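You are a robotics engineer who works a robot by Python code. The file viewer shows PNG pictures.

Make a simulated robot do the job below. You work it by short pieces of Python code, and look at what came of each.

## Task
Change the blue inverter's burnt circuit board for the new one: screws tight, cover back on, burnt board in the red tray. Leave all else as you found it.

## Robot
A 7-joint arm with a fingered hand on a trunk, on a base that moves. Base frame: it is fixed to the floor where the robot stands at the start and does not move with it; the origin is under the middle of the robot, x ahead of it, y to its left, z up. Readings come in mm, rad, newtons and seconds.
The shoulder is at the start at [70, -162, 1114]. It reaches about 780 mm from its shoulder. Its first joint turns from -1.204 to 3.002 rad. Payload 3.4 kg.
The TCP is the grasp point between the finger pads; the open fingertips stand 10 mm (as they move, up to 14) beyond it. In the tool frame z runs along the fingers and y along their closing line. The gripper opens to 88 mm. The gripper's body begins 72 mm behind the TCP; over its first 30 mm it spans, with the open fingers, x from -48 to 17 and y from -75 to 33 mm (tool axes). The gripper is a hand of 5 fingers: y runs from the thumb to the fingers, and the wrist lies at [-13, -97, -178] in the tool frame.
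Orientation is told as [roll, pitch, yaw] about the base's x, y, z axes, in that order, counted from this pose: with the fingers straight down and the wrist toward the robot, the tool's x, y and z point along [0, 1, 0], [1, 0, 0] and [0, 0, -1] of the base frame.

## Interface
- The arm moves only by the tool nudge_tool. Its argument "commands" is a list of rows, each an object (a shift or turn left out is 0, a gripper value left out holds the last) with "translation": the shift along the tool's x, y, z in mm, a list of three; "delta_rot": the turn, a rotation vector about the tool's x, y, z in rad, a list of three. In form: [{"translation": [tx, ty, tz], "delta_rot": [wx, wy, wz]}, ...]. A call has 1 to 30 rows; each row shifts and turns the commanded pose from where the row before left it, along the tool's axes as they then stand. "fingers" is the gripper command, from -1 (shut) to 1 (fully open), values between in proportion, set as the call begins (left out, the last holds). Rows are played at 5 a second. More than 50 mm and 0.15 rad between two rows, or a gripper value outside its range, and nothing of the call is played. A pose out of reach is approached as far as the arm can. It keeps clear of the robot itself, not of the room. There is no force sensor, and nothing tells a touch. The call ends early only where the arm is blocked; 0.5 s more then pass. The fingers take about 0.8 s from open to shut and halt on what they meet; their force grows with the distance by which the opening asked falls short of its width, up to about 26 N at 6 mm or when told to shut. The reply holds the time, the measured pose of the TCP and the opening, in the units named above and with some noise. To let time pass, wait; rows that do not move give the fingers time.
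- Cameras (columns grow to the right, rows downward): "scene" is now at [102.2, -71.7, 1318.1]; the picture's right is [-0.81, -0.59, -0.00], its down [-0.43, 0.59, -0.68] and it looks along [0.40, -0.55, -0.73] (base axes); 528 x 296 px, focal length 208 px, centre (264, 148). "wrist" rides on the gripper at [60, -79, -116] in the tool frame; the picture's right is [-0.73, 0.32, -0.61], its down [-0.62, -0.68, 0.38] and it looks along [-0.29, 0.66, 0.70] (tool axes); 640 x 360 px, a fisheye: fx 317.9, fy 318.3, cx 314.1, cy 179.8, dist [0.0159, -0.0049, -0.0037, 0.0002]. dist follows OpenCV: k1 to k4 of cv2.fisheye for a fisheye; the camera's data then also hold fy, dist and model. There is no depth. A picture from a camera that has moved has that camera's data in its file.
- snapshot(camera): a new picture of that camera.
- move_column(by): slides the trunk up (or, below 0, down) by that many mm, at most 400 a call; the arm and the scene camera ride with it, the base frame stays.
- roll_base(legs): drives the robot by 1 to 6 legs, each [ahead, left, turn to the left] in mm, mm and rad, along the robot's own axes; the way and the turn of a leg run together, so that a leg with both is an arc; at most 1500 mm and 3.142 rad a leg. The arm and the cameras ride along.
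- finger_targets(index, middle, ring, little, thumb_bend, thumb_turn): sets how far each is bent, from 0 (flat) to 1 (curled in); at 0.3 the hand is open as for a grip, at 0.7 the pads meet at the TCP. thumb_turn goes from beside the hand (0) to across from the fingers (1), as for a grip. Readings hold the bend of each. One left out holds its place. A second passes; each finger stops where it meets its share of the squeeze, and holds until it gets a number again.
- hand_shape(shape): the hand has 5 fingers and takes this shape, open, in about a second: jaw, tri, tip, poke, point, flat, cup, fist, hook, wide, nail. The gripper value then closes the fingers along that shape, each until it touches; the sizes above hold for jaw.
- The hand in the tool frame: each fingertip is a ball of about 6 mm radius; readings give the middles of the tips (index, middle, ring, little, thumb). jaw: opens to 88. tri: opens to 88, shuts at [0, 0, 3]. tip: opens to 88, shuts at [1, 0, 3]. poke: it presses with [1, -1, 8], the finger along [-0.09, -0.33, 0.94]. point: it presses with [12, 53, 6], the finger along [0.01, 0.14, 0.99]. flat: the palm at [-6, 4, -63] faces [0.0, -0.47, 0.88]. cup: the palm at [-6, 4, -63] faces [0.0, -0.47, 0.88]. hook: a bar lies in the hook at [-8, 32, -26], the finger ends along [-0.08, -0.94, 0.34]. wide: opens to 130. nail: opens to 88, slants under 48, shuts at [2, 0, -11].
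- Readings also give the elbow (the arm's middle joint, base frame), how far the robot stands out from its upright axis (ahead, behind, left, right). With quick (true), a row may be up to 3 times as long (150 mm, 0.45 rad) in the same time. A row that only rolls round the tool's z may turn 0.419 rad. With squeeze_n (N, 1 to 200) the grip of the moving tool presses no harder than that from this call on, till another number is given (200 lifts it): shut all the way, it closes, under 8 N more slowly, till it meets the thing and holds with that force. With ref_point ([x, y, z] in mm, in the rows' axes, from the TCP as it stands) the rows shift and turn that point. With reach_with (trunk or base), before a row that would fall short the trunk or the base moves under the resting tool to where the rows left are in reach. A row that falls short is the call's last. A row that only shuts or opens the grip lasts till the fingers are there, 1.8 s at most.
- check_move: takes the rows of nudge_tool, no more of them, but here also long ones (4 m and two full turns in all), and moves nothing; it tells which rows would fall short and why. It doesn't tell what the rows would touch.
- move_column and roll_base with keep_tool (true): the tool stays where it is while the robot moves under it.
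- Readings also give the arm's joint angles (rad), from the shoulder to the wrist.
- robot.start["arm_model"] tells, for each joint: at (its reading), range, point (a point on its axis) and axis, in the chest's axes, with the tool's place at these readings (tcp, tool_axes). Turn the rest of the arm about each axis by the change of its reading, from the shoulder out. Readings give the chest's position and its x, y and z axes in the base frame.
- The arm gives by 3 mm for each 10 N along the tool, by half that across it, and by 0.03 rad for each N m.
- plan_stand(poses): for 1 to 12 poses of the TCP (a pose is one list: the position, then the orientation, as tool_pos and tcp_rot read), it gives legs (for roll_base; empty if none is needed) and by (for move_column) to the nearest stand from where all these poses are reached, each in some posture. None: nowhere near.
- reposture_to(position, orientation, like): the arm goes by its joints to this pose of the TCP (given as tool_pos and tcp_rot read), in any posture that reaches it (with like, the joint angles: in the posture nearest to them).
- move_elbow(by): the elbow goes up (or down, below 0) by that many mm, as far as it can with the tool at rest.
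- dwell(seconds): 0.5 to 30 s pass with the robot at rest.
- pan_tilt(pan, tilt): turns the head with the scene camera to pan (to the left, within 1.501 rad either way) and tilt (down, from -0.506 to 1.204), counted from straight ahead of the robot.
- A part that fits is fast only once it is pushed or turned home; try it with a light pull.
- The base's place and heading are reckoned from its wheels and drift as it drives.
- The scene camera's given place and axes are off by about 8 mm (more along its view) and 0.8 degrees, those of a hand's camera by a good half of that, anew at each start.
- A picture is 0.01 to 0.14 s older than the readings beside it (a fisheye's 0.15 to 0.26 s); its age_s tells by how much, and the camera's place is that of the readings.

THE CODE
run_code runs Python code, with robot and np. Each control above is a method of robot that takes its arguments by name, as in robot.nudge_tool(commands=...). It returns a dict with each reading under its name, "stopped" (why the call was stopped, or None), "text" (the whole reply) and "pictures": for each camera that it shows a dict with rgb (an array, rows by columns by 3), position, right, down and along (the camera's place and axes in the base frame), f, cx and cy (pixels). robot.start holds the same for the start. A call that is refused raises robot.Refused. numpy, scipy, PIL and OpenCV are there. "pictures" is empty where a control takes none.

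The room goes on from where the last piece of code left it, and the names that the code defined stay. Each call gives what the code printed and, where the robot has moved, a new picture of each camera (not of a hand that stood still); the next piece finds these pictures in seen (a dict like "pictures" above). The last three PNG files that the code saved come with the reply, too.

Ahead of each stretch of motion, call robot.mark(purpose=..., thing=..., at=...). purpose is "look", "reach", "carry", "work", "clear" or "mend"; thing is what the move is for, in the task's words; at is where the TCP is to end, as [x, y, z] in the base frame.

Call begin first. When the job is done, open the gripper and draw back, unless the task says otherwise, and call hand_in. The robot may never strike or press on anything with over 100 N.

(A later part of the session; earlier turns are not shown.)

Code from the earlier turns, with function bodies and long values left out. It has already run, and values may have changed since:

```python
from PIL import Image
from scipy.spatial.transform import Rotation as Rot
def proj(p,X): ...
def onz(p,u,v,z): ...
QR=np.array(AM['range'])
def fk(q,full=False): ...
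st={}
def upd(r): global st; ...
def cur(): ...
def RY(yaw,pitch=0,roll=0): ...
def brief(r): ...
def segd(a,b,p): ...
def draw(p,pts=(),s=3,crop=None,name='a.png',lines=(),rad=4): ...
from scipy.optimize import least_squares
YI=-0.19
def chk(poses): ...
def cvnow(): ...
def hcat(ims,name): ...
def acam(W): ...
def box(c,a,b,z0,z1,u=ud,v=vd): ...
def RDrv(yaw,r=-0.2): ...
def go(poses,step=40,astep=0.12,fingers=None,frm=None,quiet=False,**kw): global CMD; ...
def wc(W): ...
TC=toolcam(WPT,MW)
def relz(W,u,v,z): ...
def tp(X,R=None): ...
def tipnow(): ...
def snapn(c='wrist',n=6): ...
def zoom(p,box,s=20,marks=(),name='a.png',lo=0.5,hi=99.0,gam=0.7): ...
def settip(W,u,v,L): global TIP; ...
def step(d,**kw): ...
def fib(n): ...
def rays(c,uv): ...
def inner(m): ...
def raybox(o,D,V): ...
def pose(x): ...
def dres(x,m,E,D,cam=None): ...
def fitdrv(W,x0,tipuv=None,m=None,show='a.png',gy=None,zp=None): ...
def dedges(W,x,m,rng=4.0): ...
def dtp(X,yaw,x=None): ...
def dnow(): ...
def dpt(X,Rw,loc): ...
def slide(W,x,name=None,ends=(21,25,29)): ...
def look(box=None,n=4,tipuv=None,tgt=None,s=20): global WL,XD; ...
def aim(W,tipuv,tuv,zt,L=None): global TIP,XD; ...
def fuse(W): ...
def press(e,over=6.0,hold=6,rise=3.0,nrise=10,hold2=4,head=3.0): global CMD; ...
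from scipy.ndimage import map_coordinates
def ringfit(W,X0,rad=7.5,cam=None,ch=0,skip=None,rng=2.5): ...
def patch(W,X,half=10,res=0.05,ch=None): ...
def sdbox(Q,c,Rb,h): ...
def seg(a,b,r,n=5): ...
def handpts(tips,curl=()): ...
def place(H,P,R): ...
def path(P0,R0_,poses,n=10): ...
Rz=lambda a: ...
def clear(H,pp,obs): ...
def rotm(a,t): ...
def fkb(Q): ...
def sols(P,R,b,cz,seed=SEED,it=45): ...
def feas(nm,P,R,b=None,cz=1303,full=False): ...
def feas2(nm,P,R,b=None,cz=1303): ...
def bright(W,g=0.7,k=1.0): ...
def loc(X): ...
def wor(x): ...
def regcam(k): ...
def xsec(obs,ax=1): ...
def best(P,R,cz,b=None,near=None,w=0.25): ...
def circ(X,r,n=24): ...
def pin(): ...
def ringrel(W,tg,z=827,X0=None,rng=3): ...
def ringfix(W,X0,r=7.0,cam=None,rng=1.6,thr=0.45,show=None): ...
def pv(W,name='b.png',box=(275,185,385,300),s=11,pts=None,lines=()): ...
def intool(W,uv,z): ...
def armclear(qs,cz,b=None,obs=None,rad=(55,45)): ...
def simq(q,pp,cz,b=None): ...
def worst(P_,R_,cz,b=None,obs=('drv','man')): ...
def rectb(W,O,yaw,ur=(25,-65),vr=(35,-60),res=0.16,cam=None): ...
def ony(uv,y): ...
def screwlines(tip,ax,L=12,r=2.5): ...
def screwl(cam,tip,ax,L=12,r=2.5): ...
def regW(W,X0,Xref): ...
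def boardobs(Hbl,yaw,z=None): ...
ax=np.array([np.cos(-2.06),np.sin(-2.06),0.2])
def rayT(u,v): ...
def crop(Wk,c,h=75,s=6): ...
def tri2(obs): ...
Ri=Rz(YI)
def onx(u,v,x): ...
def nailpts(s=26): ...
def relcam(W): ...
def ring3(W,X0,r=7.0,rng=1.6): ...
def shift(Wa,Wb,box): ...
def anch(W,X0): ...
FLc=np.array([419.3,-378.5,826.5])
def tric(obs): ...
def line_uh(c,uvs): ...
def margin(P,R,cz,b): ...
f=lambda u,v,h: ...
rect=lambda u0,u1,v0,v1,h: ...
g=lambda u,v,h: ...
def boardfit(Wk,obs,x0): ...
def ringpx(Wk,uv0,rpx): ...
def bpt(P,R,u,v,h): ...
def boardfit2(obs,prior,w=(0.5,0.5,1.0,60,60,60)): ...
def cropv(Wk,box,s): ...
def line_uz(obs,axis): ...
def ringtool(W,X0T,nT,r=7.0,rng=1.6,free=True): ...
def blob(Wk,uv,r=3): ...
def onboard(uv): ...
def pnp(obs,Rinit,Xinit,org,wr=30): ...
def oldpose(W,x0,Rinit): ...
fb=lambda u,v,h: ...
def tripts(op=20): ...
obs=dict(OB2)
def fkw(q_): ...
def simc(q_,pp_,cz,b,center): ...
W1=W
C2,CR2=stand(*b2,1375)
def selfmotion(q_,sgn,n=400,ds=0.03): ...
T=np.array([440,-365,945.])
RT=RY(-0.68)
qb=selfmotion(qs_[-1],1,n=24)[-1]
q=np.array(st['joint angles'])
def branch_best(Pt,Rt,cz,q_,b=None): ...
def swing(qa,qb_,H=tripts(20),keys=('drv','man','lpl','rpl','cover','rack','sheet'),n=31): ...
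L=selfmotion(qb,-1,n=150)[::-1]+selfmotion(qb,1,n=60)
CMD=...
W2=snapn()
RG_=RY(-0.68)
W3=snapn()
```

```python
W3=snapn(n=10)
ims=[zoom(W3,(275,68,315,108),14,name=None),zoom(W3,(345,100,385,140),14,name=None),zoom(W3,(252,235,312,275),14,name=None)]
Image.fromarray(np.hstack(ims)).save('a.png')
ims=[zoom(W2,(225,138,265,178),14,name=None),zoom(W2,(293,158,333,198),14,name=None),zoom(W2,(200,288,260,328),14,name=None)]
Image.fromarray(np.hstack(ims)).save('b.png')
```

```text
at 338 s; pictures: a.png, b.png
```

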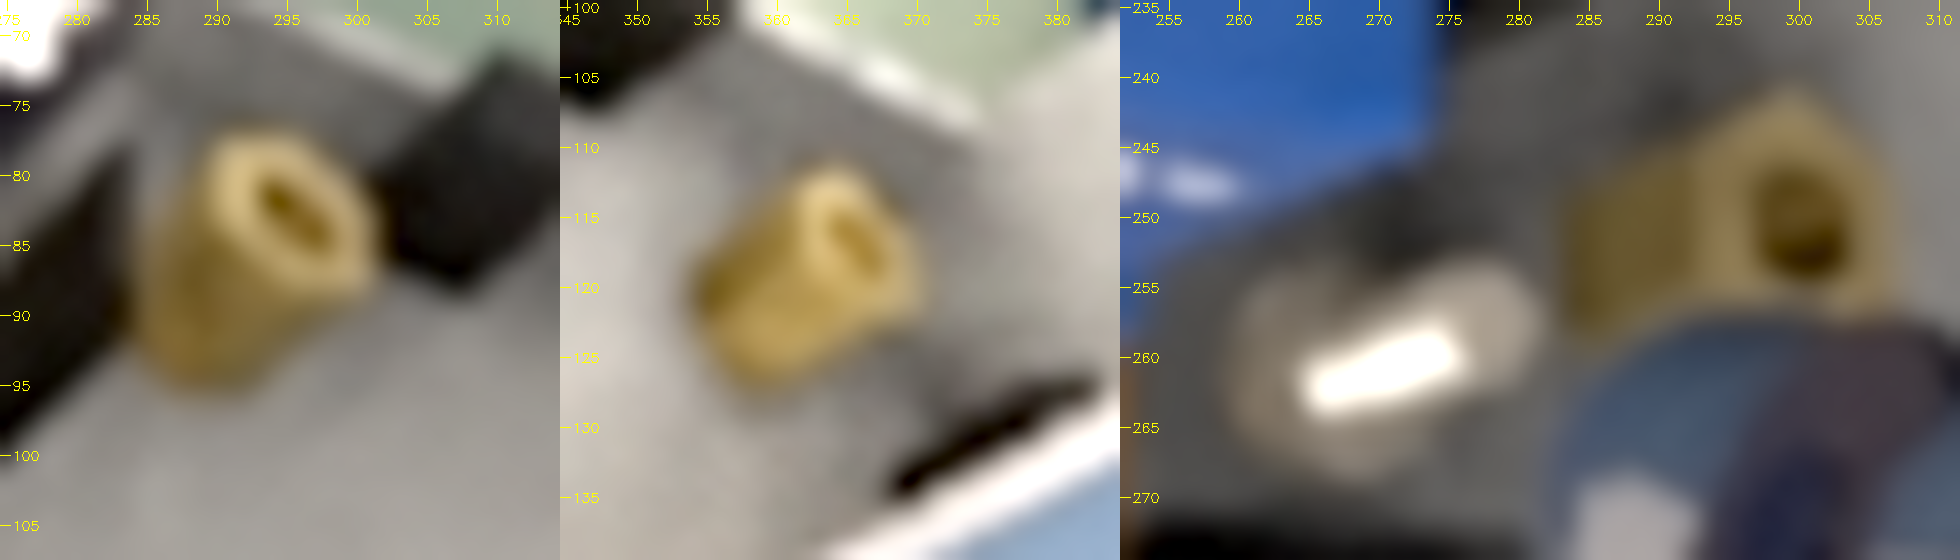

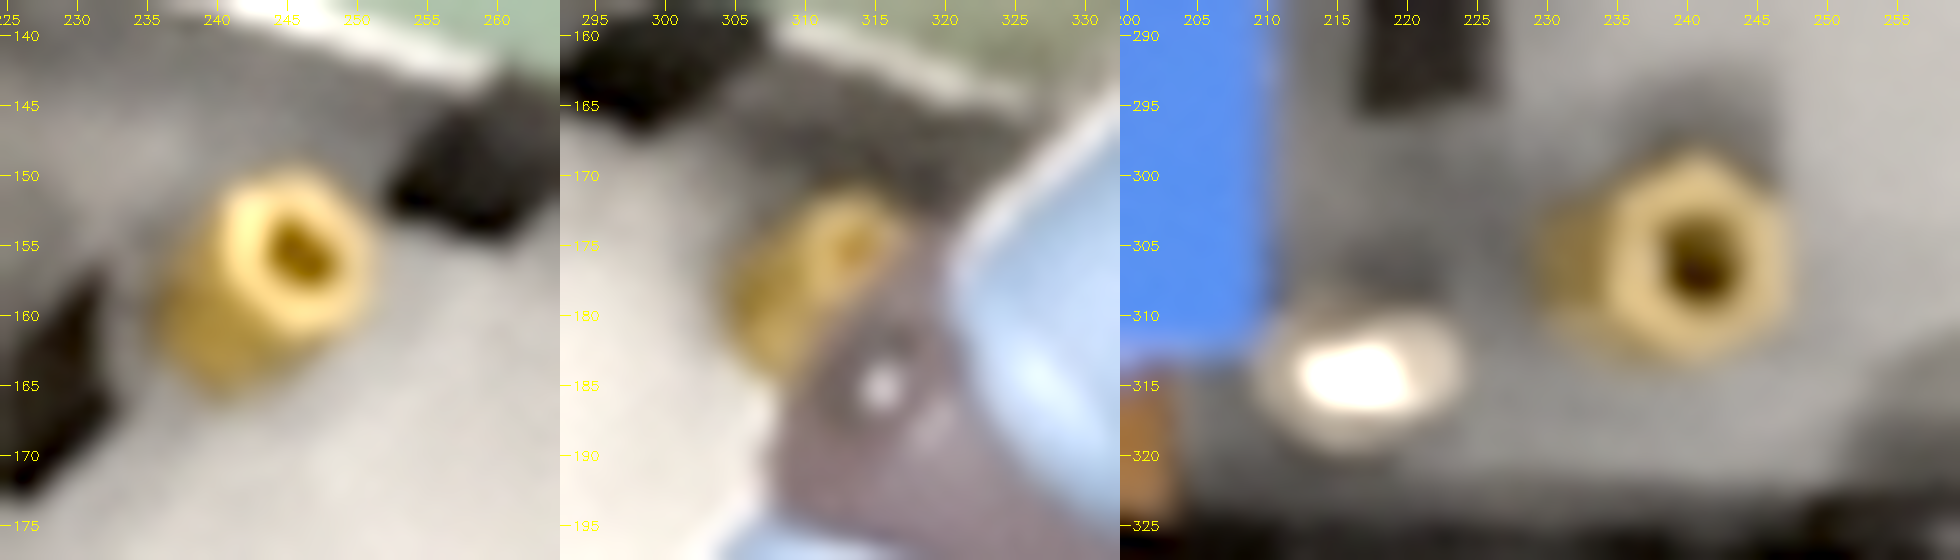

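```python
def chcam(Wk,ob,wr=60):
    P_,R_=Wk['tcp']; Rin=R_.T@Ri; Xin=R_.T@(FLc-P_)
    x,res=pnp(ob,Rin,Xin,np.zeros(3),wr=wr); Rc=Rot.from_rotvec(x[3:]).as_matrix()@Rin
    c=dict(TC); c['position']=Rc.T@(TC['position']-x[:3])
    for k in ('right','down','along'): c[k]=Rc.T@TC[k]
    c['rgb']=bright(Wk,0.6)['rgb']; c['tool']=(Rc.T@(-x[:3]),Rc.T)
    print('tool in chassis',c['tool'][0].round(1),'by reading',(Ri.T@(P_-FLc)).round(1),'rot',x[3:].round(3),res)
    return c
PF,PB,PR_=(0,0,-1.6),(136,0,-1.6),(136,-81,-1.6)
c3=chcam(W3,[(PF,(300.0,250.3)),(PB,(295.4,82.8)),(PR_,(365.7,117.2))])
c2=chcam(W2,[(PF,(240.9,306.0)),(PB,(246.0,155.6)),(PR_,(313.4,175.0))])
c1=chcam(W1,[(PF,(272.4,300.3)),(PB,(287.6,140.3))],wr=200)
print('tip',tric([(c3,(277.6,257.7)),(c2,(220.3,313.3)),(c1,(249,305.6))]))
print('head',tric([(c3,(267.0,261.0)),(c2,(215.3,314.5)),(c1,(241.5,306.5))]))
```

```text
tool in chassis [-7.  21.1 38.1] by reading [-8.6 19.8 38. ] rot [0.001 0.001 0.003] [-0.   0.   0.1  0.1 -0.1 -0.2  0.1  0.   0.2]
tool in chassis [ 22.5  19.7 119.1] by reading [ 17.4  16.3 119. ] rot [-0.004  0.003 -0.004] [ 0.2 -0.2 -0.7 -0.4  0.4  0.7 -0.3  0.2 -0.2]
tool in chassis [16.9 24.9 76. ] by reading [15.9 22.  73.3] rot [ 0.001 -0.    -0.002] [-0.5 -0.   0.7  0.1  0.3 -0.1 -0.5]
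tip (array([-7.19 , 19.014,  2.862]), [[-0.4, -0.5], [0.5, 0.3], [-0.2, 0.0]])
head (array([-7.496, 19.578, -7.449]), [[0.3, -0.1], [0.0, -0.3], [-0.3, 0.4]])
at 338 s; pictures: none, as the robot has not moved
```

```python
def boxl(u0,u1,v0,v1,h0,h1):
    return [[(u0,v0,h),(u1,v0,h),(u1,v1,h),(u0,v1,h),(u0,v0,h)] for h in (h0,h1)]+[[(a,b_,h0),(a,b_,h1)] for a in (u0,u1) for b_ in (v0,v1)]
SU=np.array([-7.3,19.3,0])
Ls=boxl(8,20,12,16,-12,5)+[[(-18.4,-30,-4.5),(-18.4,70,-4.5)],[(-23.6,-30,-4.5),(-23.6,70,-4.5)],[(-18.4,-30,-12),(-18.4,70,-12)]]+[circ(SU+[0,0,3.3],2.5),circ(SU+[0,0,-8.3],4.75),circ(np.array([0,0,-1.6]),5.5),circ(np.array([0,0,-12.]),5.5)]+boxl(-8,18,36,62,-2,28)
ims=[draw(c3,[],9,(230,195,330,300),None,Ls),draw(c1,[],9,(200,240,300,345),None,Ls)]
Image.fromarray(np.hstack(ims)).save('a.png')
ims=[draw(c3,[],9,(230,195,330,300),None),draw(c1,[],9,(200,240,300,345),None)]
Image.fromarray(np.hstack(ims)).save('b.png')
```

```text
at 338 s; pictures: a.png, b.png
```

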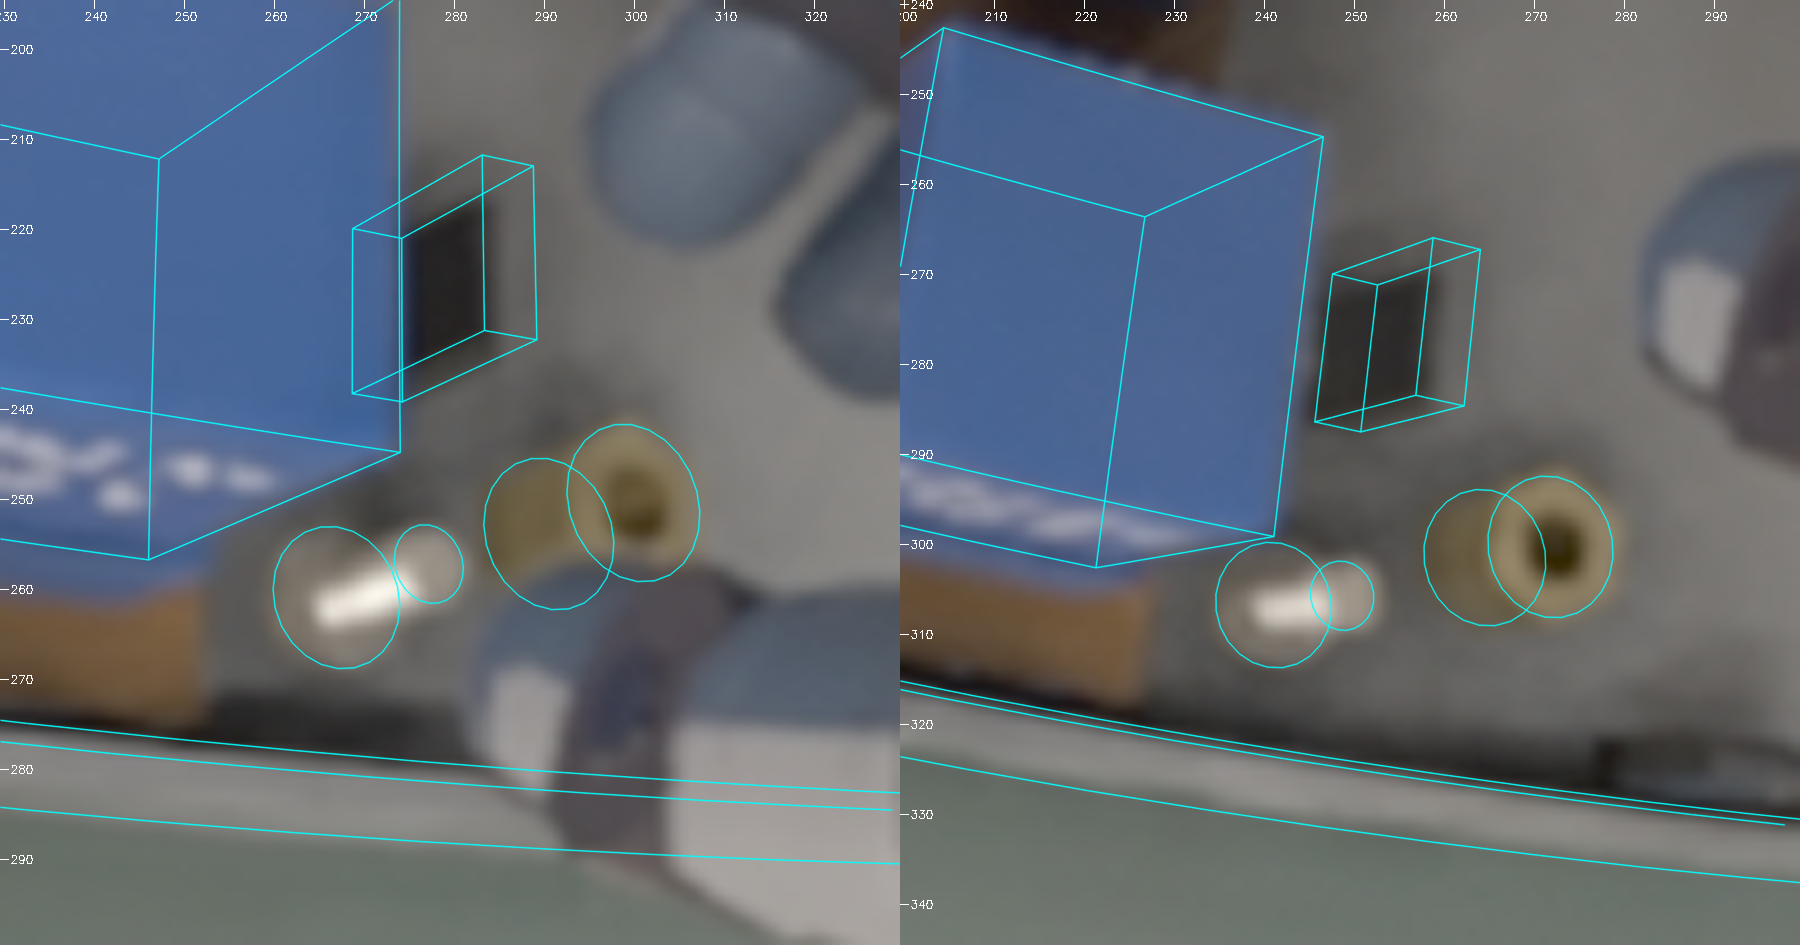

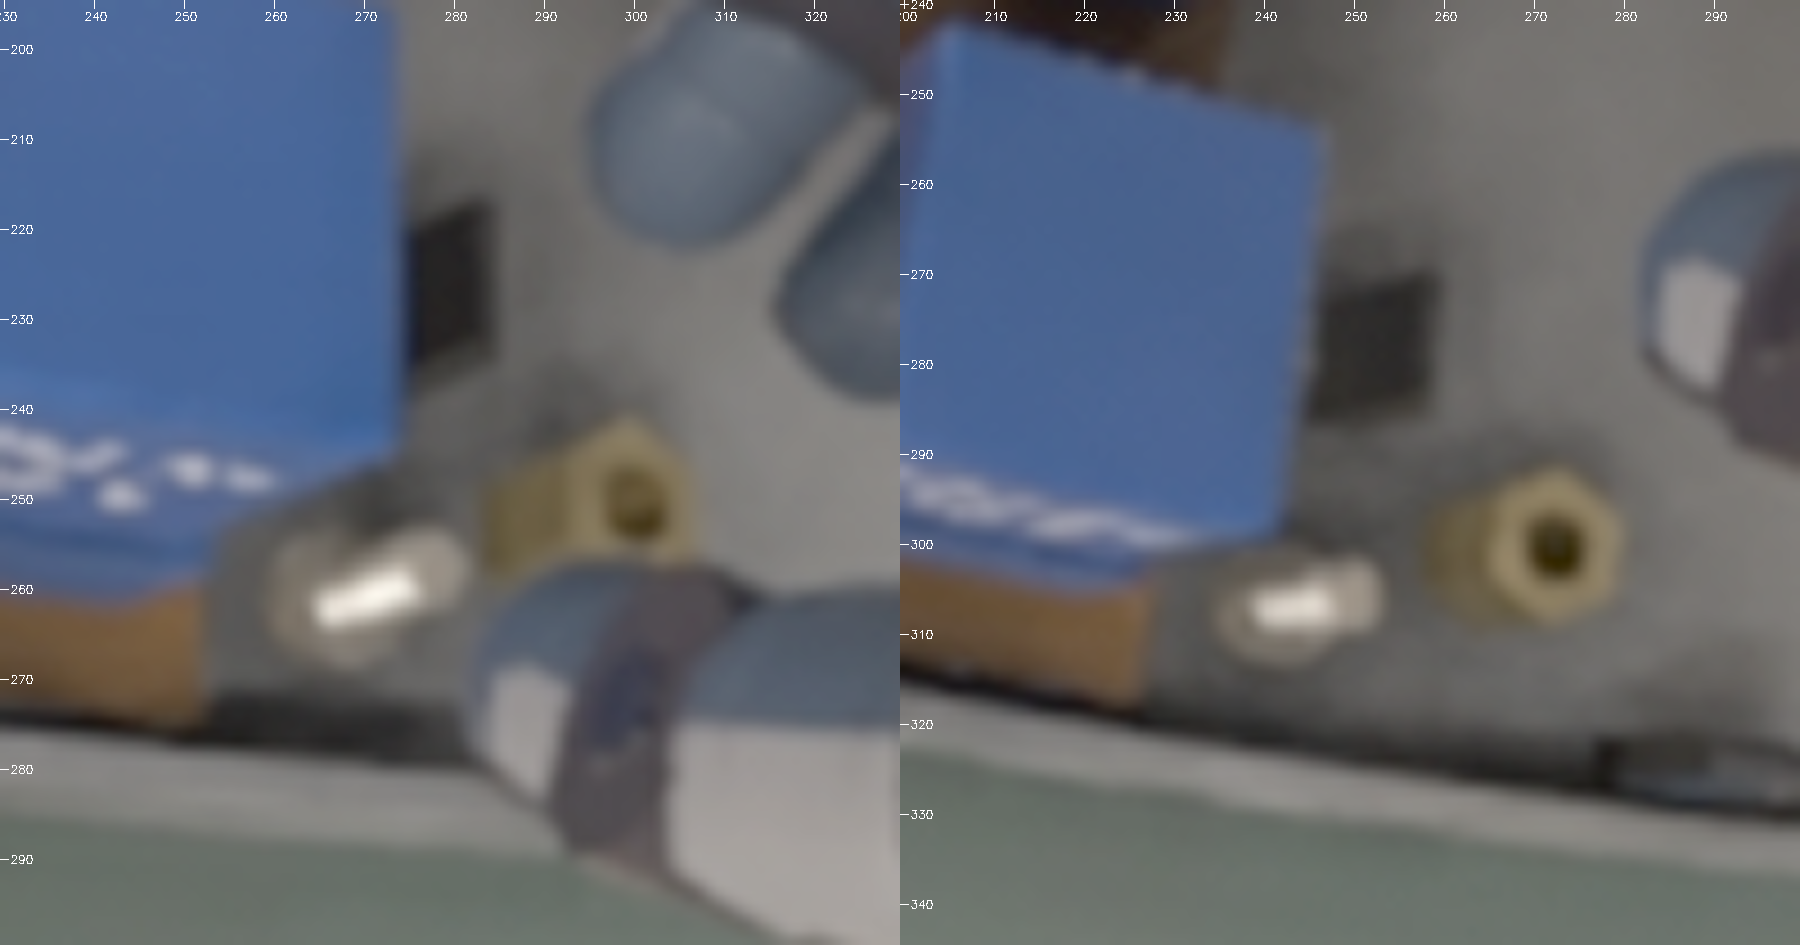

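```python
print('guide far',tric([(c3,(284.3,216.7)),(c1,(259.3,269.7))]))
print('guide near',tric([(c3,(284.5,234.5)),(c1,(258.3,285.5)),(c2,(226.8,295.5))]))
def lipedges(c,Wk,v,us=np.arange(-30,-8,0.1),h=-4.5):
    im=Wk['f32'].mean(2); pr=np.zeros(len(us))
    for dv in np.arange(-4,4.1,1):
        uv=proj(c,np.c_[us,np.full(len(us),v+dv),np.full(len(us),h)]); pr+=map_coordinates(im,[uv[:,1],uv[:,0]],order=1)
    g=np.gradient(np.convolve(pr/9,np.ones(7)/7,'same')); g[:6]=0; g[-6:]=0
    return us[g.argmin()], pr/9
import matplotlib; matplotlib.use('Agg'); import matplotlib.pyplot as plt
fig,ax=plt.subplots(1,2,figsize=(14,5))
for j,v in enumerate((25,60)):
    for nm,c,Wk in (('c1',c1,W1),('c2',c2,W2),('c3',c3,W3)):
        e,pr=lipedges(c,Wk,v); print(v,nm,'cam',c['position'].round(),'inner edge at h=-4.5:',round(e,1)); ax[j].plot(np.arange(-30,-8,0.1),pr,label=nm)
ax[0].legend(); fig.savefig('a.png'); plt.close(fig)
```

```text
guide far (array([17.877, 14.279,  3.325]), [[-0.2, -0.2], [0.2, 0.2]])
guide near (array([ 7.057, 13.992,  3.016]), [[-0.0, -0.3], [-0.3, 0.3], [0.3, 0.0]])
Traceback (most recent call last):
  File "code267", line 10, in <module>
    import matplotlib; matplotlib.use('Agg'); import matplotlib.pyplot as plt
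    ^^^^^^^^^^^^^^^^^
ModuleNotFoundError: No module named 'matplotlib'
at 338 s; pictures: none, as the robot has not moved
```

```python
for v in (25,60):
    for nm,c,Wk in (('c1',c1,W1),('c2',c2,W2),('c3',c3,W3)):
        e,pr=lipedges(c,Wk,v); print(v,nm,'cam',c['position'].round(),'edge',round(e,1),pr[::10].round().astype(int).tolist())
```

```text
25 c1 cam [-34. 108. 191.] edge -19.0 [63, 63, 62, 61, 59, 57, 56, 66, 86, 94, 86, 49, 16, 15, 23, 29, 35, 37, 43, 50, 56, 69]
25 c2 cam [-16. 109. 234.] edge -19.0 [69, 68, 67, 66, 65, 64, 62, 69, 91, 103, 93, 54, 22, 18, 22, 30, 36, 38, 44, 54, 63, 79]
25 c3 cam [-47. 110. 153.] edge -19.0 [63, 62, 60, 59, 60, 60, 72, 87, 90, 87, 81, 48, 14, 12, 15, 25, 38, 46, 54, 61, 77, 94]
60 c1 cam [-34. 108. 191.] edge -18.9 [62, 60, 59, 59, 58, 57, 56, 63, 82, 83, 78, 47, 8, 12, 28, 34, 38, 39, 39, 39, 43, 49]
60 c2 cam [-16. 109. 234.] edge -18.7 [66, 65, 65, 65, 63, 61, 60, 61, 77, 93, 90, 61, 18, 8, 26, 41, 45, 46, 46, 46, 49, 56]
60 c3 cam [-47. 110. 153.] edge -19.0 [59, 58, 57, 57, 56, 55, 64, 78, 88, 86, 81, 41, 9, 25, 34, 38, 41, 42, 42, 44, 48, 51]
at 338 s; pictures: none, as the robot has not moved
```

```python
I3=np.eye(3)
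def bx(u0,u1,v0,v1,h0,h1): return (np.array([u0+u1,v0+v1,h0+h1])/2,I3,np.array([u1-u0,v1-v0,h1-h0])/2)
GC={'guide':bx(7,18,13,16.5,-12,3.2),'lip':bx(-22.3,-19,-100,100,-14,-4.5),'sock':bx(-10.5,20.5,33,65,-8,3),'relay':bx(-8,18,36,62,0,28),'gF':bx(-16.5,-13,-19,-6,-12,3.2)}
def gclear(Pt,Rt,H):
    Q=place(H,Pt,Rt); d={k:(sdbox(Q,*o)-H[:,3]).min() for k,o in GC.items()}
    rr=np.maximum(np.hypot(Q[:,0],Q[:,1])-5.5,0); d['post']=(np.hypot(rr,np.maximum(Q[:,2]+1.6,0))-H[:,3]).min(); return d
def tri3(op):
    h=op/2+6
    H=seg((7.6,h+1,3.6),(8.6,h+9,-14),6.1)+seg((-7,h-0.8,3),(-6,h+7,-14),6.1)+seg((0,-h-1.2,2.6),(0,-h-11,-14),6.5)+seg((0,-h-11,-14),(0,-h/2-24,-42),8.5)
    return np.array(H)
for hb in (-1.5,-0.5,0.5):
    out=[]
    for psi in np.arange(-0.7,0.45,0.05):
        for pt in (-0.1,0,0.1,0.2):
            for rl in (-0.15,0,0.15):
                Rt=RY(psi,pt,rl); Pt=SU+[0,0,hb]-Rt@[0.3,0.6,3.1]
                d=gclear(Pt,Rt,tri3(6.5)); out.append((round(min(d.values()),1),round(psi,2),pt,rl,{k:round(v,1) for k,v in d.items()}))
    out.sort(key=lambda x:-x[0]); print(hb)
    for o in out[:3]: print('  ',o)
    for o in [o for o in out if o[2]==0 and o[3]==0][:2]: print('  level',o)
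```

```text
-1.5
   (np.float64(-1.2), np.float64(-0.25), 0.2, 0, {'guide': np.float64(-1.1), 'lip': np.float64(-0.7), 'sock': np.float64(2.8), 'relay': np.float64(6.3), 'gF': np.float64(13.8), 'post': np.float64(-1.2)})
   (np.float64(-1.4), np.float64(-0.3), 0.2, -0.15, {'guide': np.float64(-1.3), 'lip': np.float64(-0.6), 'sock': np.float64(3.4), 'relay': np.float64(6.4), 'gF': np.float64(13.5), 'post': np.float64(-1.4)})
   (np.float64(-1.4), np.float64(-0.3), 0.2, 0, {'guide': np.float64(-0.4), 'lip': np.float64(-0.7), 'sock': np.float64(3.4), 'relay': np.float64(7.0), 'gF': np.float64(13.3), 'post': np.float64(-1.4)})
  level (np.float64(-2.5), np.float64(-0.5), 0, 0, {'guide': np.float64(-2.2), 'lip': np.float64(-2.5), 'sock': np.float64(4.4), 'relay': np.float64(8.4), 'gF': np.float64(11.6), 'post': np.float64(-1.7)})
  level (np.float64(-2.6), np.float64(-0.45), 0, 0, {'guide': np.float64(-1.5), 'lip': np.float64(-2.6), 'sock': np.float64(5.0), 'relay': np.float64(8.4), 'gF': np.float64(12.0), 'post': np.float64(-1.7)})
-0.5
   (np.float64(-0.8), np.float64(-0.2), 0.1, -0.15, {'guide': np.float64(-0.4), 'lip': np.float64(-0.8), 'sock': np.float64(2.0), 'relay': np.float64(3.9), 'gF': np.float64(14.5), 'post': np.float64(-0.7)})
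   (np.float64(-0.8), np.float64(-0.15), 0.1, -0.15, {'guide': np.float64(-0.8), 'lip': np.float64(-0.8), 'sock': np.float64(1.2), 'relay': np.float64(2.8), 'gF': np.float64(15.0), 'post': np.float64(-0.4)})
   (np.float64(-0.9), np.float64(-0.25), 0.1, -0.15, {'guide': np.float64(-0.0), 'lip': np.float64(-0.8), 'sock': np.float64(2.7), 'relay': np.float64(4.9), 'gF': np.float64(14.0), 'post': np.float64(-0.9)})
  level (np.float64(-1.7), np.float64(-0.45), 0, 0, {'guide': np.float64(-1.5), 'lip': np.float64(-1.7), 'sock': np.float64(5.0), 'relay': np.float64(8.3), 'gF': np.float64(12.0), 'post': np.float64(-1.5)})
  level (np.float64(-1.8), np.float64(-0.4), 0, 0, {'guide': np.float64(-0.8), 'lip': np.float64(-1.8), 'sock': np.float64(4.6), 'relay': np.float64(7.7), 'gF': np.float64(12.4), 'post': np.float64(-1.5)})
0.5
   (np.float64(-0.3), np.float64(-0.2), 0.1, -0.15, {'guide': np.float64(-0.1), 'lip': np.float64(0.2), 'sock': np.float64(2.1), 'relay': np.float64(3.9), 'gF': np.float64(14.5), 'post': np.float64(-0.3)})
   (np.float64(-0.5), np.float64(-0.15), 0.1, 0, {'guide': np.float64(-0.3), 'lip': np.float64(0.2), 'sock': np.float64(1.8), 'relay': np.float64(4.9), 'gF': np.float64(14.8), 'post': np.float64(-0.5)})
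   (np.float64(-0.6), np.float64(-0.25), 0.1, -0.15, {'guide': np.float64(0.5), 'lip': np.float64(0.2), 'sock': np.float64(2.7), 'relay': np.float64(4.9), 'gF': np.float64(14.0), 'post': np.float64(-0.6)})
  level (np.float64(-0.9), np.float64(-0.3), 0, 0, {'guide': np.float64(0.6), 'lip': np.float64(-0.9), 'sock': np.float64(3.5), 'relay': np.float64(6.5), 'gF': np.float64(13.3), 'post': np.float64(-0.9)})
  level (np.float64(-0.9), np.float64(-0.25), 0, 0, {'guide': np.float64(1.3), 'lip': np.float64(-0.9), 'sock': np.float64(2.9), 'relay': np.float64(5.9), 'gF': np.float64(13.8), 'post': np.float64(-0.7)})
at 338 s; pictures: none, as the robot has not moved
```

```python
upd(robot.finger_targets(index=0.672,middle=0.664,thumb_bend=0.668)); print(st['fingertips'],st['bend'],st['width'])
offc=c3['tool'][0]-Ri.T@(W3['tcp'][0]-FLc); print(offc)
def ch2w(p): return FLc+Ri@(np.array(p,float)-offc)
RP=RY(YI-0.27,0.04,-0.05); RPc=Ri.T@RP
PK=np.array([0.3,0.3,3.1])
Pt=ch2w(SU+[0,0,17]-RPc@PK); print(Pt)
r=go([(Pt,RP),(Pt,RP),(Pt,RP),(Pt,RP)],step=10,astep=0.08)
W4=snapn(n=10); print(st['fingertips']); pv(W4,'a.png',box=(255,195,355,295),s=11)
```

```text
[[5.9, 9.6, 4.1], [-9.9, 11.4, 3.2], [-20.2, -5.6, -46.5], [-31.0, -6.5, -51.6], [1.2, -10.9, 3.3]] [0.66, 0.66, 0.95, 0.96, 0.66, 1.0] 6.6
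[1.642 1.308 0.08 ]
[ 413.696 -359.195  846.541]
stop None t 339.8 pos [414.3, -359.0, 845.8] rot [-0.053, 0.043, -0.459] w 6.5 q [-0.171, 1.323, -1.478, 1.044, 1.796, 0.555, 0.436] elb [342.1, -216.4, 1273.5]
[[5.9, 9.6, 4.1], [-9.9, 11.4, 3.2], [-20.2, -5.6, -46.5], [-31.0, -6.5, -51.6], [1.2, -10.9, 3.3]]
at 340 s; pictures: scene, wrist, a.png
```

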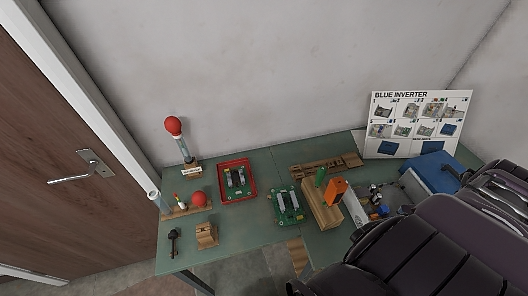

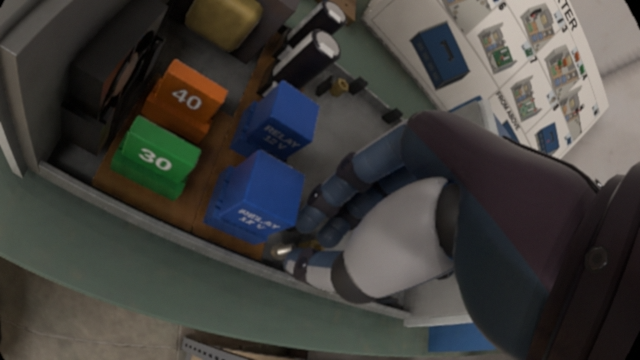

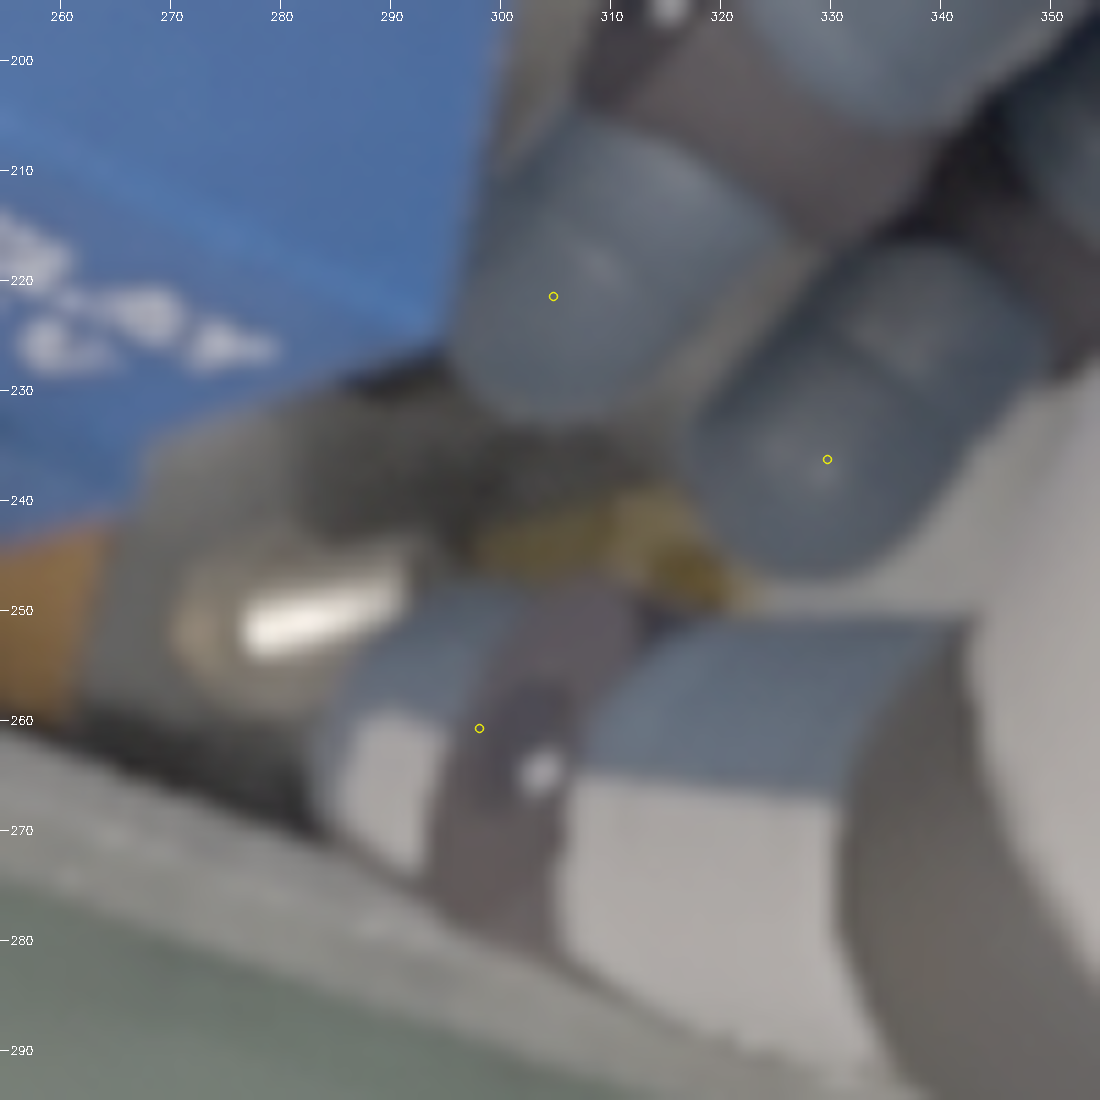

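```python
upd(robot.finger_targets(index=0.688,middle=0.692,thumb_bend=0.692)); print(st['fingertips'],st['bend'],st['width'],st['tool_pos'],st['tcp_rot'])
W4=snapn(n=12)
ims=[zoom(W4,(320,68,360,108),14,name=None),zoom(W4,(262,228,332,268),14,name=None)]
Image.fromarray(np.hstack(ims)).save('a.png')
```

```text
[[4.5, 7.9, 3.7], [-8.8, 7.3, 3.0], [-20.2, -5.6, -46.5], [-31.0, -6.5, -51.6], [0.3, -8.1, 3.1]] [0.67, 0.69, 0.95, 0.96, 0.68, 1.0] 2.4 [414.4, -358.9, 845.8] [-0.053, 0.043, -0.46]
at 341 s; pictures: scene, wrist, a.png
```

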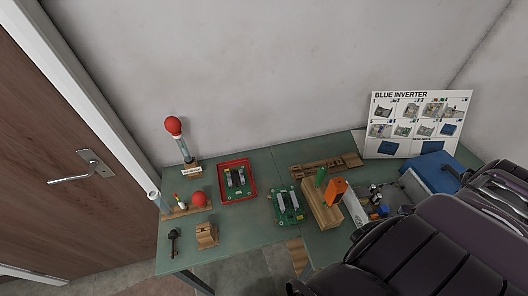

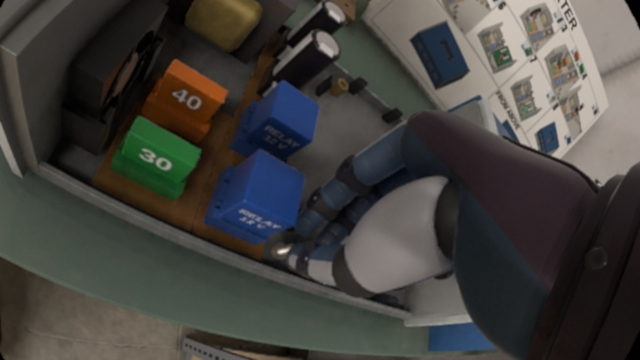

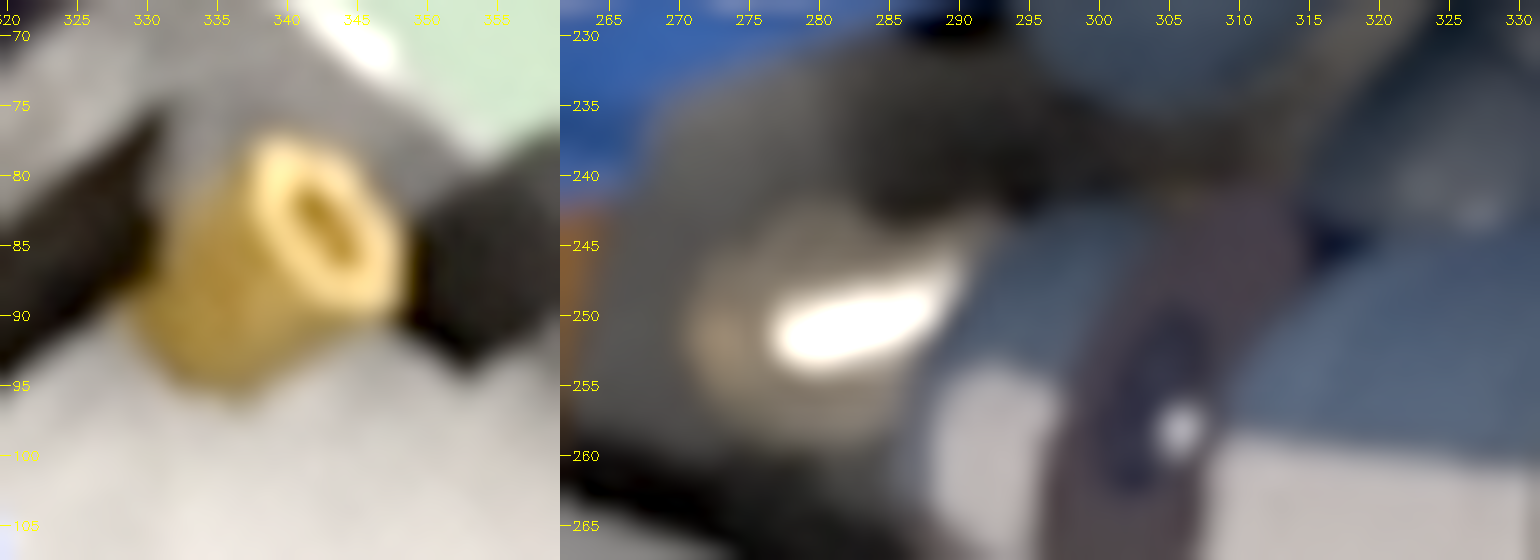

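```python
c4=chcam(W4,[(PF,(317.4,247.4)),(PB,(342.7,83.5))],wr=200)
for h in (-7.5,-8.5,-9.5): print(h,onz(c4,279.3,250.6,h).round(2))
print(tric([(c4,(279.3,250.6)),(c3,(267.0,261.0)),(c2,(215.3,314.5)),(c1,(241.5,306.5))]))
def circum(T3):
    T3=np.array(T3,float); s=least_squares(lambda x:np.linalg.norm(T3[:,:2]-x[:2],axis=1)-x[2],[0,0,9]); return np.r_[s.x[:2],T3[:,2].mean()],s.x[2]
ft=np.array(st['fingertips']); PK,rad=circum(ft[[0,1,4]]); print(PK,rad)
Pc_,Rc_=c4['tool']; print('pocket in chassis',(Pc_+Rc_@PK).round(1),'balls',(Pc_+ft[[0,1,4]]@Rc_.T).round(1))
draw(c4,[],10,(255,200,345,280),'a.png',[circ(SU+[0,0,3.3],2.5),circ(SU+[0,0,-8.3],4.75),circ(np.array([0,0,-1.6]),5.5),[(-19,-30,-4.5),(-19,70,-4.5)]]+boxl(-8,18,36,62,-2,28))
Hn=np.array(seg(ft[0],ft[0]+[1,8,-17],6.1)+seg(ft[1],ft[1]+[1,8,-17],6.1)+seg(ft[4],ft[4]+[0,-10,-17],6.3))
for hb in (1,0,-1):
    print(hb,{k:round(v,1) for k,v in gclear(SU+[0,0,hb]-Rc_@PK,Rc_,Hn).items()})
```

```text
tool in chassis [-7.3 19.1 18.8] by reading [-8.5 18.3 19.3] rot [ 0. -0. -0.] [-0.  -0.   0.1  0.   0.  -0.  -0. ]
-7.5 [-7.99 20.2  -7.5 ]
-8.5 [-7.63 19.61 -8.5 ]
-9.5 [-7.26 19.03 -9.5 ]
(array([-7.331, 19.011, -8.93 ]), [[0.6, -0.0], [-0.1, 0.2], [0.1, -0.4], [-0.4, 0.4]])
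[-1.853  1.016  3.267] 9.367195394040511
pocket in chassis [-7.  16.9 15.6] balls [[  1.3  21.2  14.5]
 [ -2.8   8.5  15.9]
 [-15.2  21.4  16. ]]
1 {'guide': np.float64(1.9), 'lip': np.float64(0.6), 'sock': np.float64(3.3), 'relay': np.float64(6.3), 'gF': np.float64(13.5), 'post': np.float64(0.5)}
0 {'guide': np.float64(1.8), 'lip': np.float64(-0.2), 'sock': np.float64(3.3), 'relay': np.float64(6.4), 'gF': np.float64(13.5), 'post': np.float64(0.1)}
-1 {'guide': np.float64(1.4), 'lip': np.float64(-1.0), 'sock': np.float64(3.3), 'relay': np.float64(6.5), 'gF': np.float64(13.5), 'post': np.float64(-0.2)}
at 341 s; pictures: a.png
```

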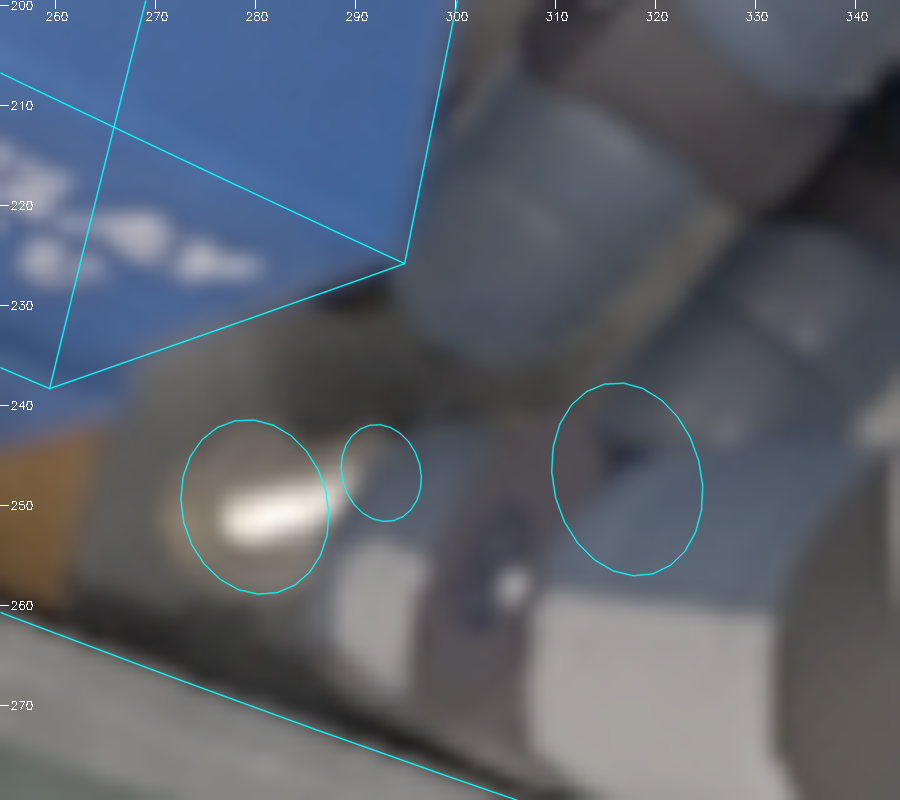

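```python
offc=c4['tool'][0]-Ri.T@(W4['tcp'][0]-FLc)
def pocket():
    P_,R_=cur(); return Ri.T@(P_+R_@PK-FLc)+offc
def shiftto(tg,step=3,idle=2):
    d=Ri@(np.array(tg)-pocket()); P_=CMD[0]+d
    return go([(P_,CMD[1],step)]+[(P_,CMD[1])]*idle,quiet=True)
shiftto((-7.35,19.3,7.5),4); print(pocket().round(2))
W5=snapn(n=8)
draw(dict(c4,position=c4['position']+Ri.T@(W5['tcp'][0]-W4['tcp'][0]),rgb=bright(W5,0.55)['rgb']),[],10,(260,195,350,275),'a.png',[circ(SU+[0,0,3.3],2.5),circ(SU+[0,0,-8.6],4.75),[(-19,-30,-4.5),(-19,70,-4.5)]]+boxl(-8,18,36,62,-2,28))
```

```text
[-6.92 18.53  8.46]
at 342 s; pictures: scene, wrist, a.png
```

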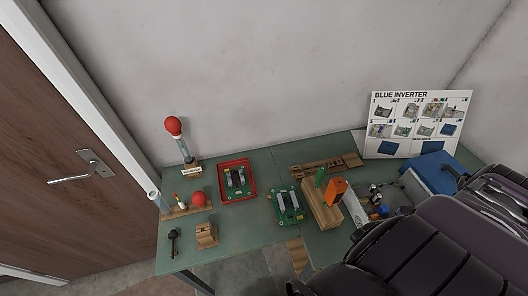

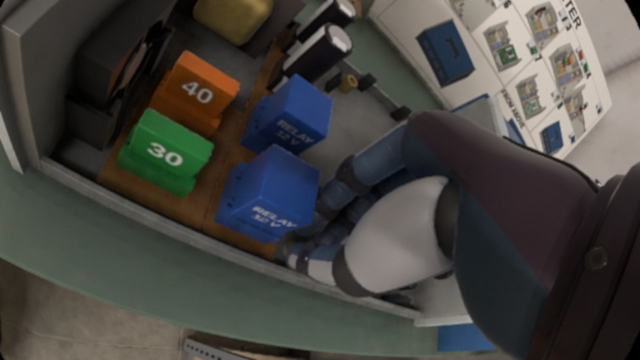

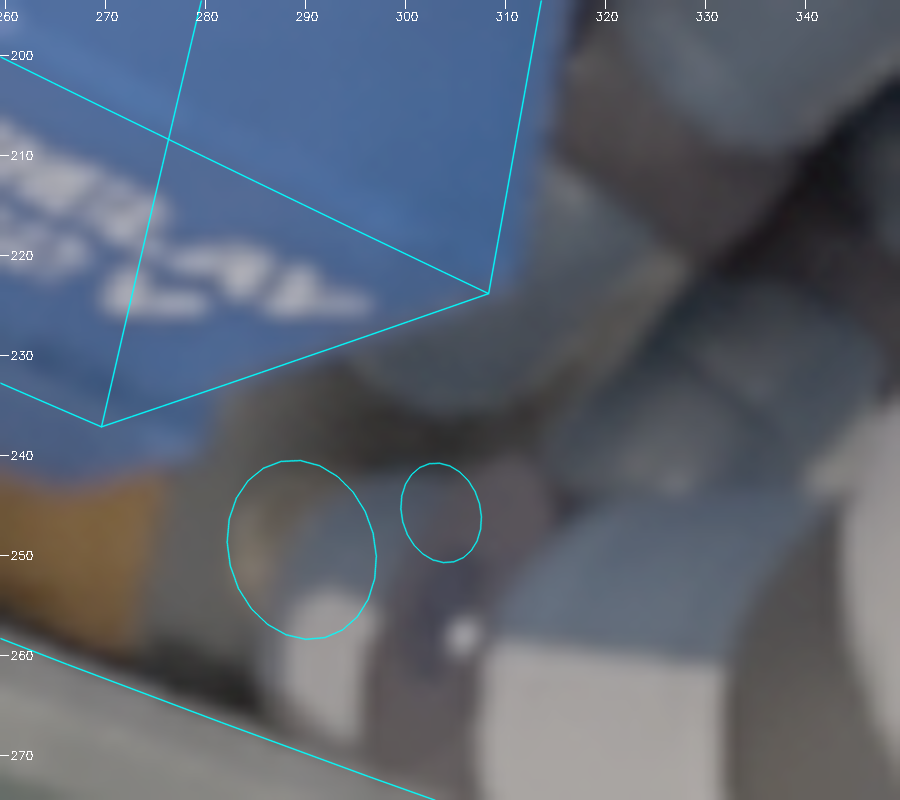

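```python
r=robot.snapshot(camera='wrist'); print([k for k in r.keys()]); upd(r); print(pocket().round(2))
W5=snapn(n=8)
def cnow(Wk):
    P_,R_=Wk['tcp']; Rc=Ri.T@R_; Pc=Ri.T@(P_-FLc)+offc; c=dict(TC); c['position']=Pc+Rc@TC['position']
    for k in ('right','down','along'): c[k]=Rc@TC[k]
    c['rgb']=bright(Wk,0.55)['rgb']; return c
c5=cnow(W5)
im1=draw(c5,[],10,(260,195,350,275),None,[circ(SU+[0,0,3.3],2.5),circ(SU+[0,0,-8.6],4.75),[(-19,-30,-4.5),(-19,70,-4.5)]]+boxl(-8,18,36,62,-2,28))
im2=draw(c5,[PB],10,(330,45,380,125),None,[circ(np.array(PB),5.5)])
Image.fromarray(np.hstack([im1,im2])).save('a.png')
```

```text
['stopped', 'text', 'taken', 'pictures']
[-6.92 18.53  8.46]
at 342 s; pictures: a.png
```

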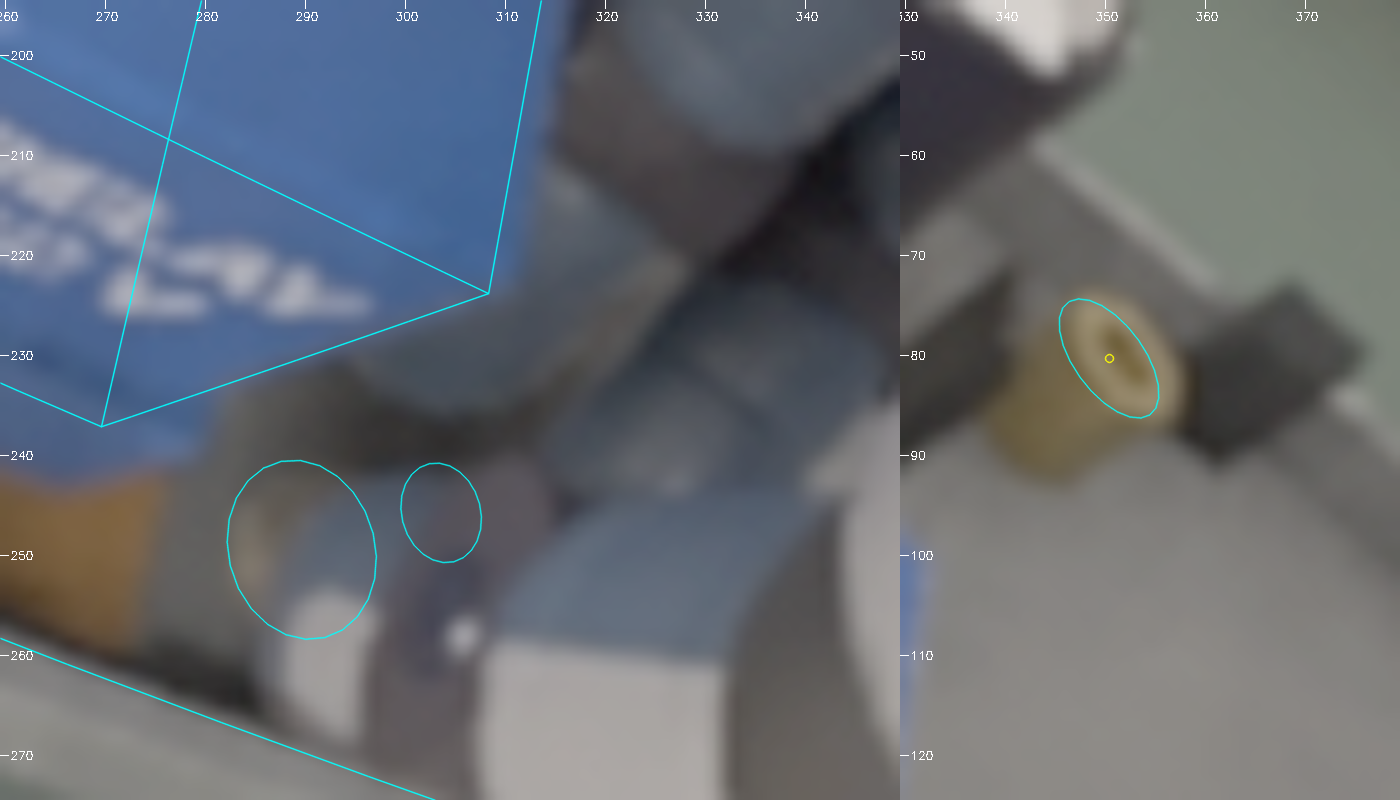

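```python
def camR(Wk): return np.c_[Wk['right'],Wk['down'],Wk['along']]
def livetool(Wk,Wref):
    dR=camR(Wk)@camR(Wref).T; U,_,Vt=np.linalg.svd(dR); dR=U@Vt; P_,R_=Wref['tcp']
    return np.array(Wk['position'])+dR@(P_-np.array(Wref['position'])),dR@R_
P_,R_=livetool(W5,W4); print((Ri.T@(P_+R_@PK-FLc)+offc).round(2),P_,st['tool_pos'],W5['position'],W4['position'])
```

```text
[-6.54 19.31  7.23] [ 415.328 -356.613  837.465] [414.8, -357.3, 838.7] [ 379.3 -266.5  953.1] [ 378.3 -268.9  961.5]
at 342 s; pictures: none, as the robot has not moved
```

```python
Pn=CMD[0]+Ri@[-0.55,0,-7.6]; Pm=CMD[0]+Ri@[-0.55,0,-1.5]
r=go([(Pm,RP),(Pn,RP,1.6),(Pn,RP),(Pn,RP)],quiet=True); print(pocket().round(2),st['fingertips'])
W6=snapn(n=6)
upd(robot.finger_targets(index=0.706,middle=0.708,thumb_bend=0.71)); ft=np.array(st['fingertips']); print(pocket().round(2),st['fingertips'],st['bend'],st['width'],circum(ft[[0,1,4]]))
W7=snapn(n=6)
Image.fromarray(np.hstack([pv(Wk,None,box=(265,195,355,285),s=10) for Wk in (W6,W7)])).save('a.png')
```

```text
[-7.36 18.15  0.36] [[4.5, 7.9, 3.7], [-8.8, 7.3, 3.0], [-20.2, -5.6, -46.5], [-31.0, -6.5, -51.6], [0.3, -8.1, 3.1]]
[-7.14 18.08  0.46] [[5.4, 6.5, 4.5], [-8.5, 5.9, 2.2], [-20.2, -5.6, -46.5], [-31.0, -6.5, -51.6], [1.8, -4.6, 2.9]] [0.69, 0.7, 0.95, 0.96, 0.7, 1.0] 0.0 (array([-1.393,  2.569,  3.2  ]), np.float64(7.848439150657865))
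at 344 s; pictures: scene, wrist, a.png
```

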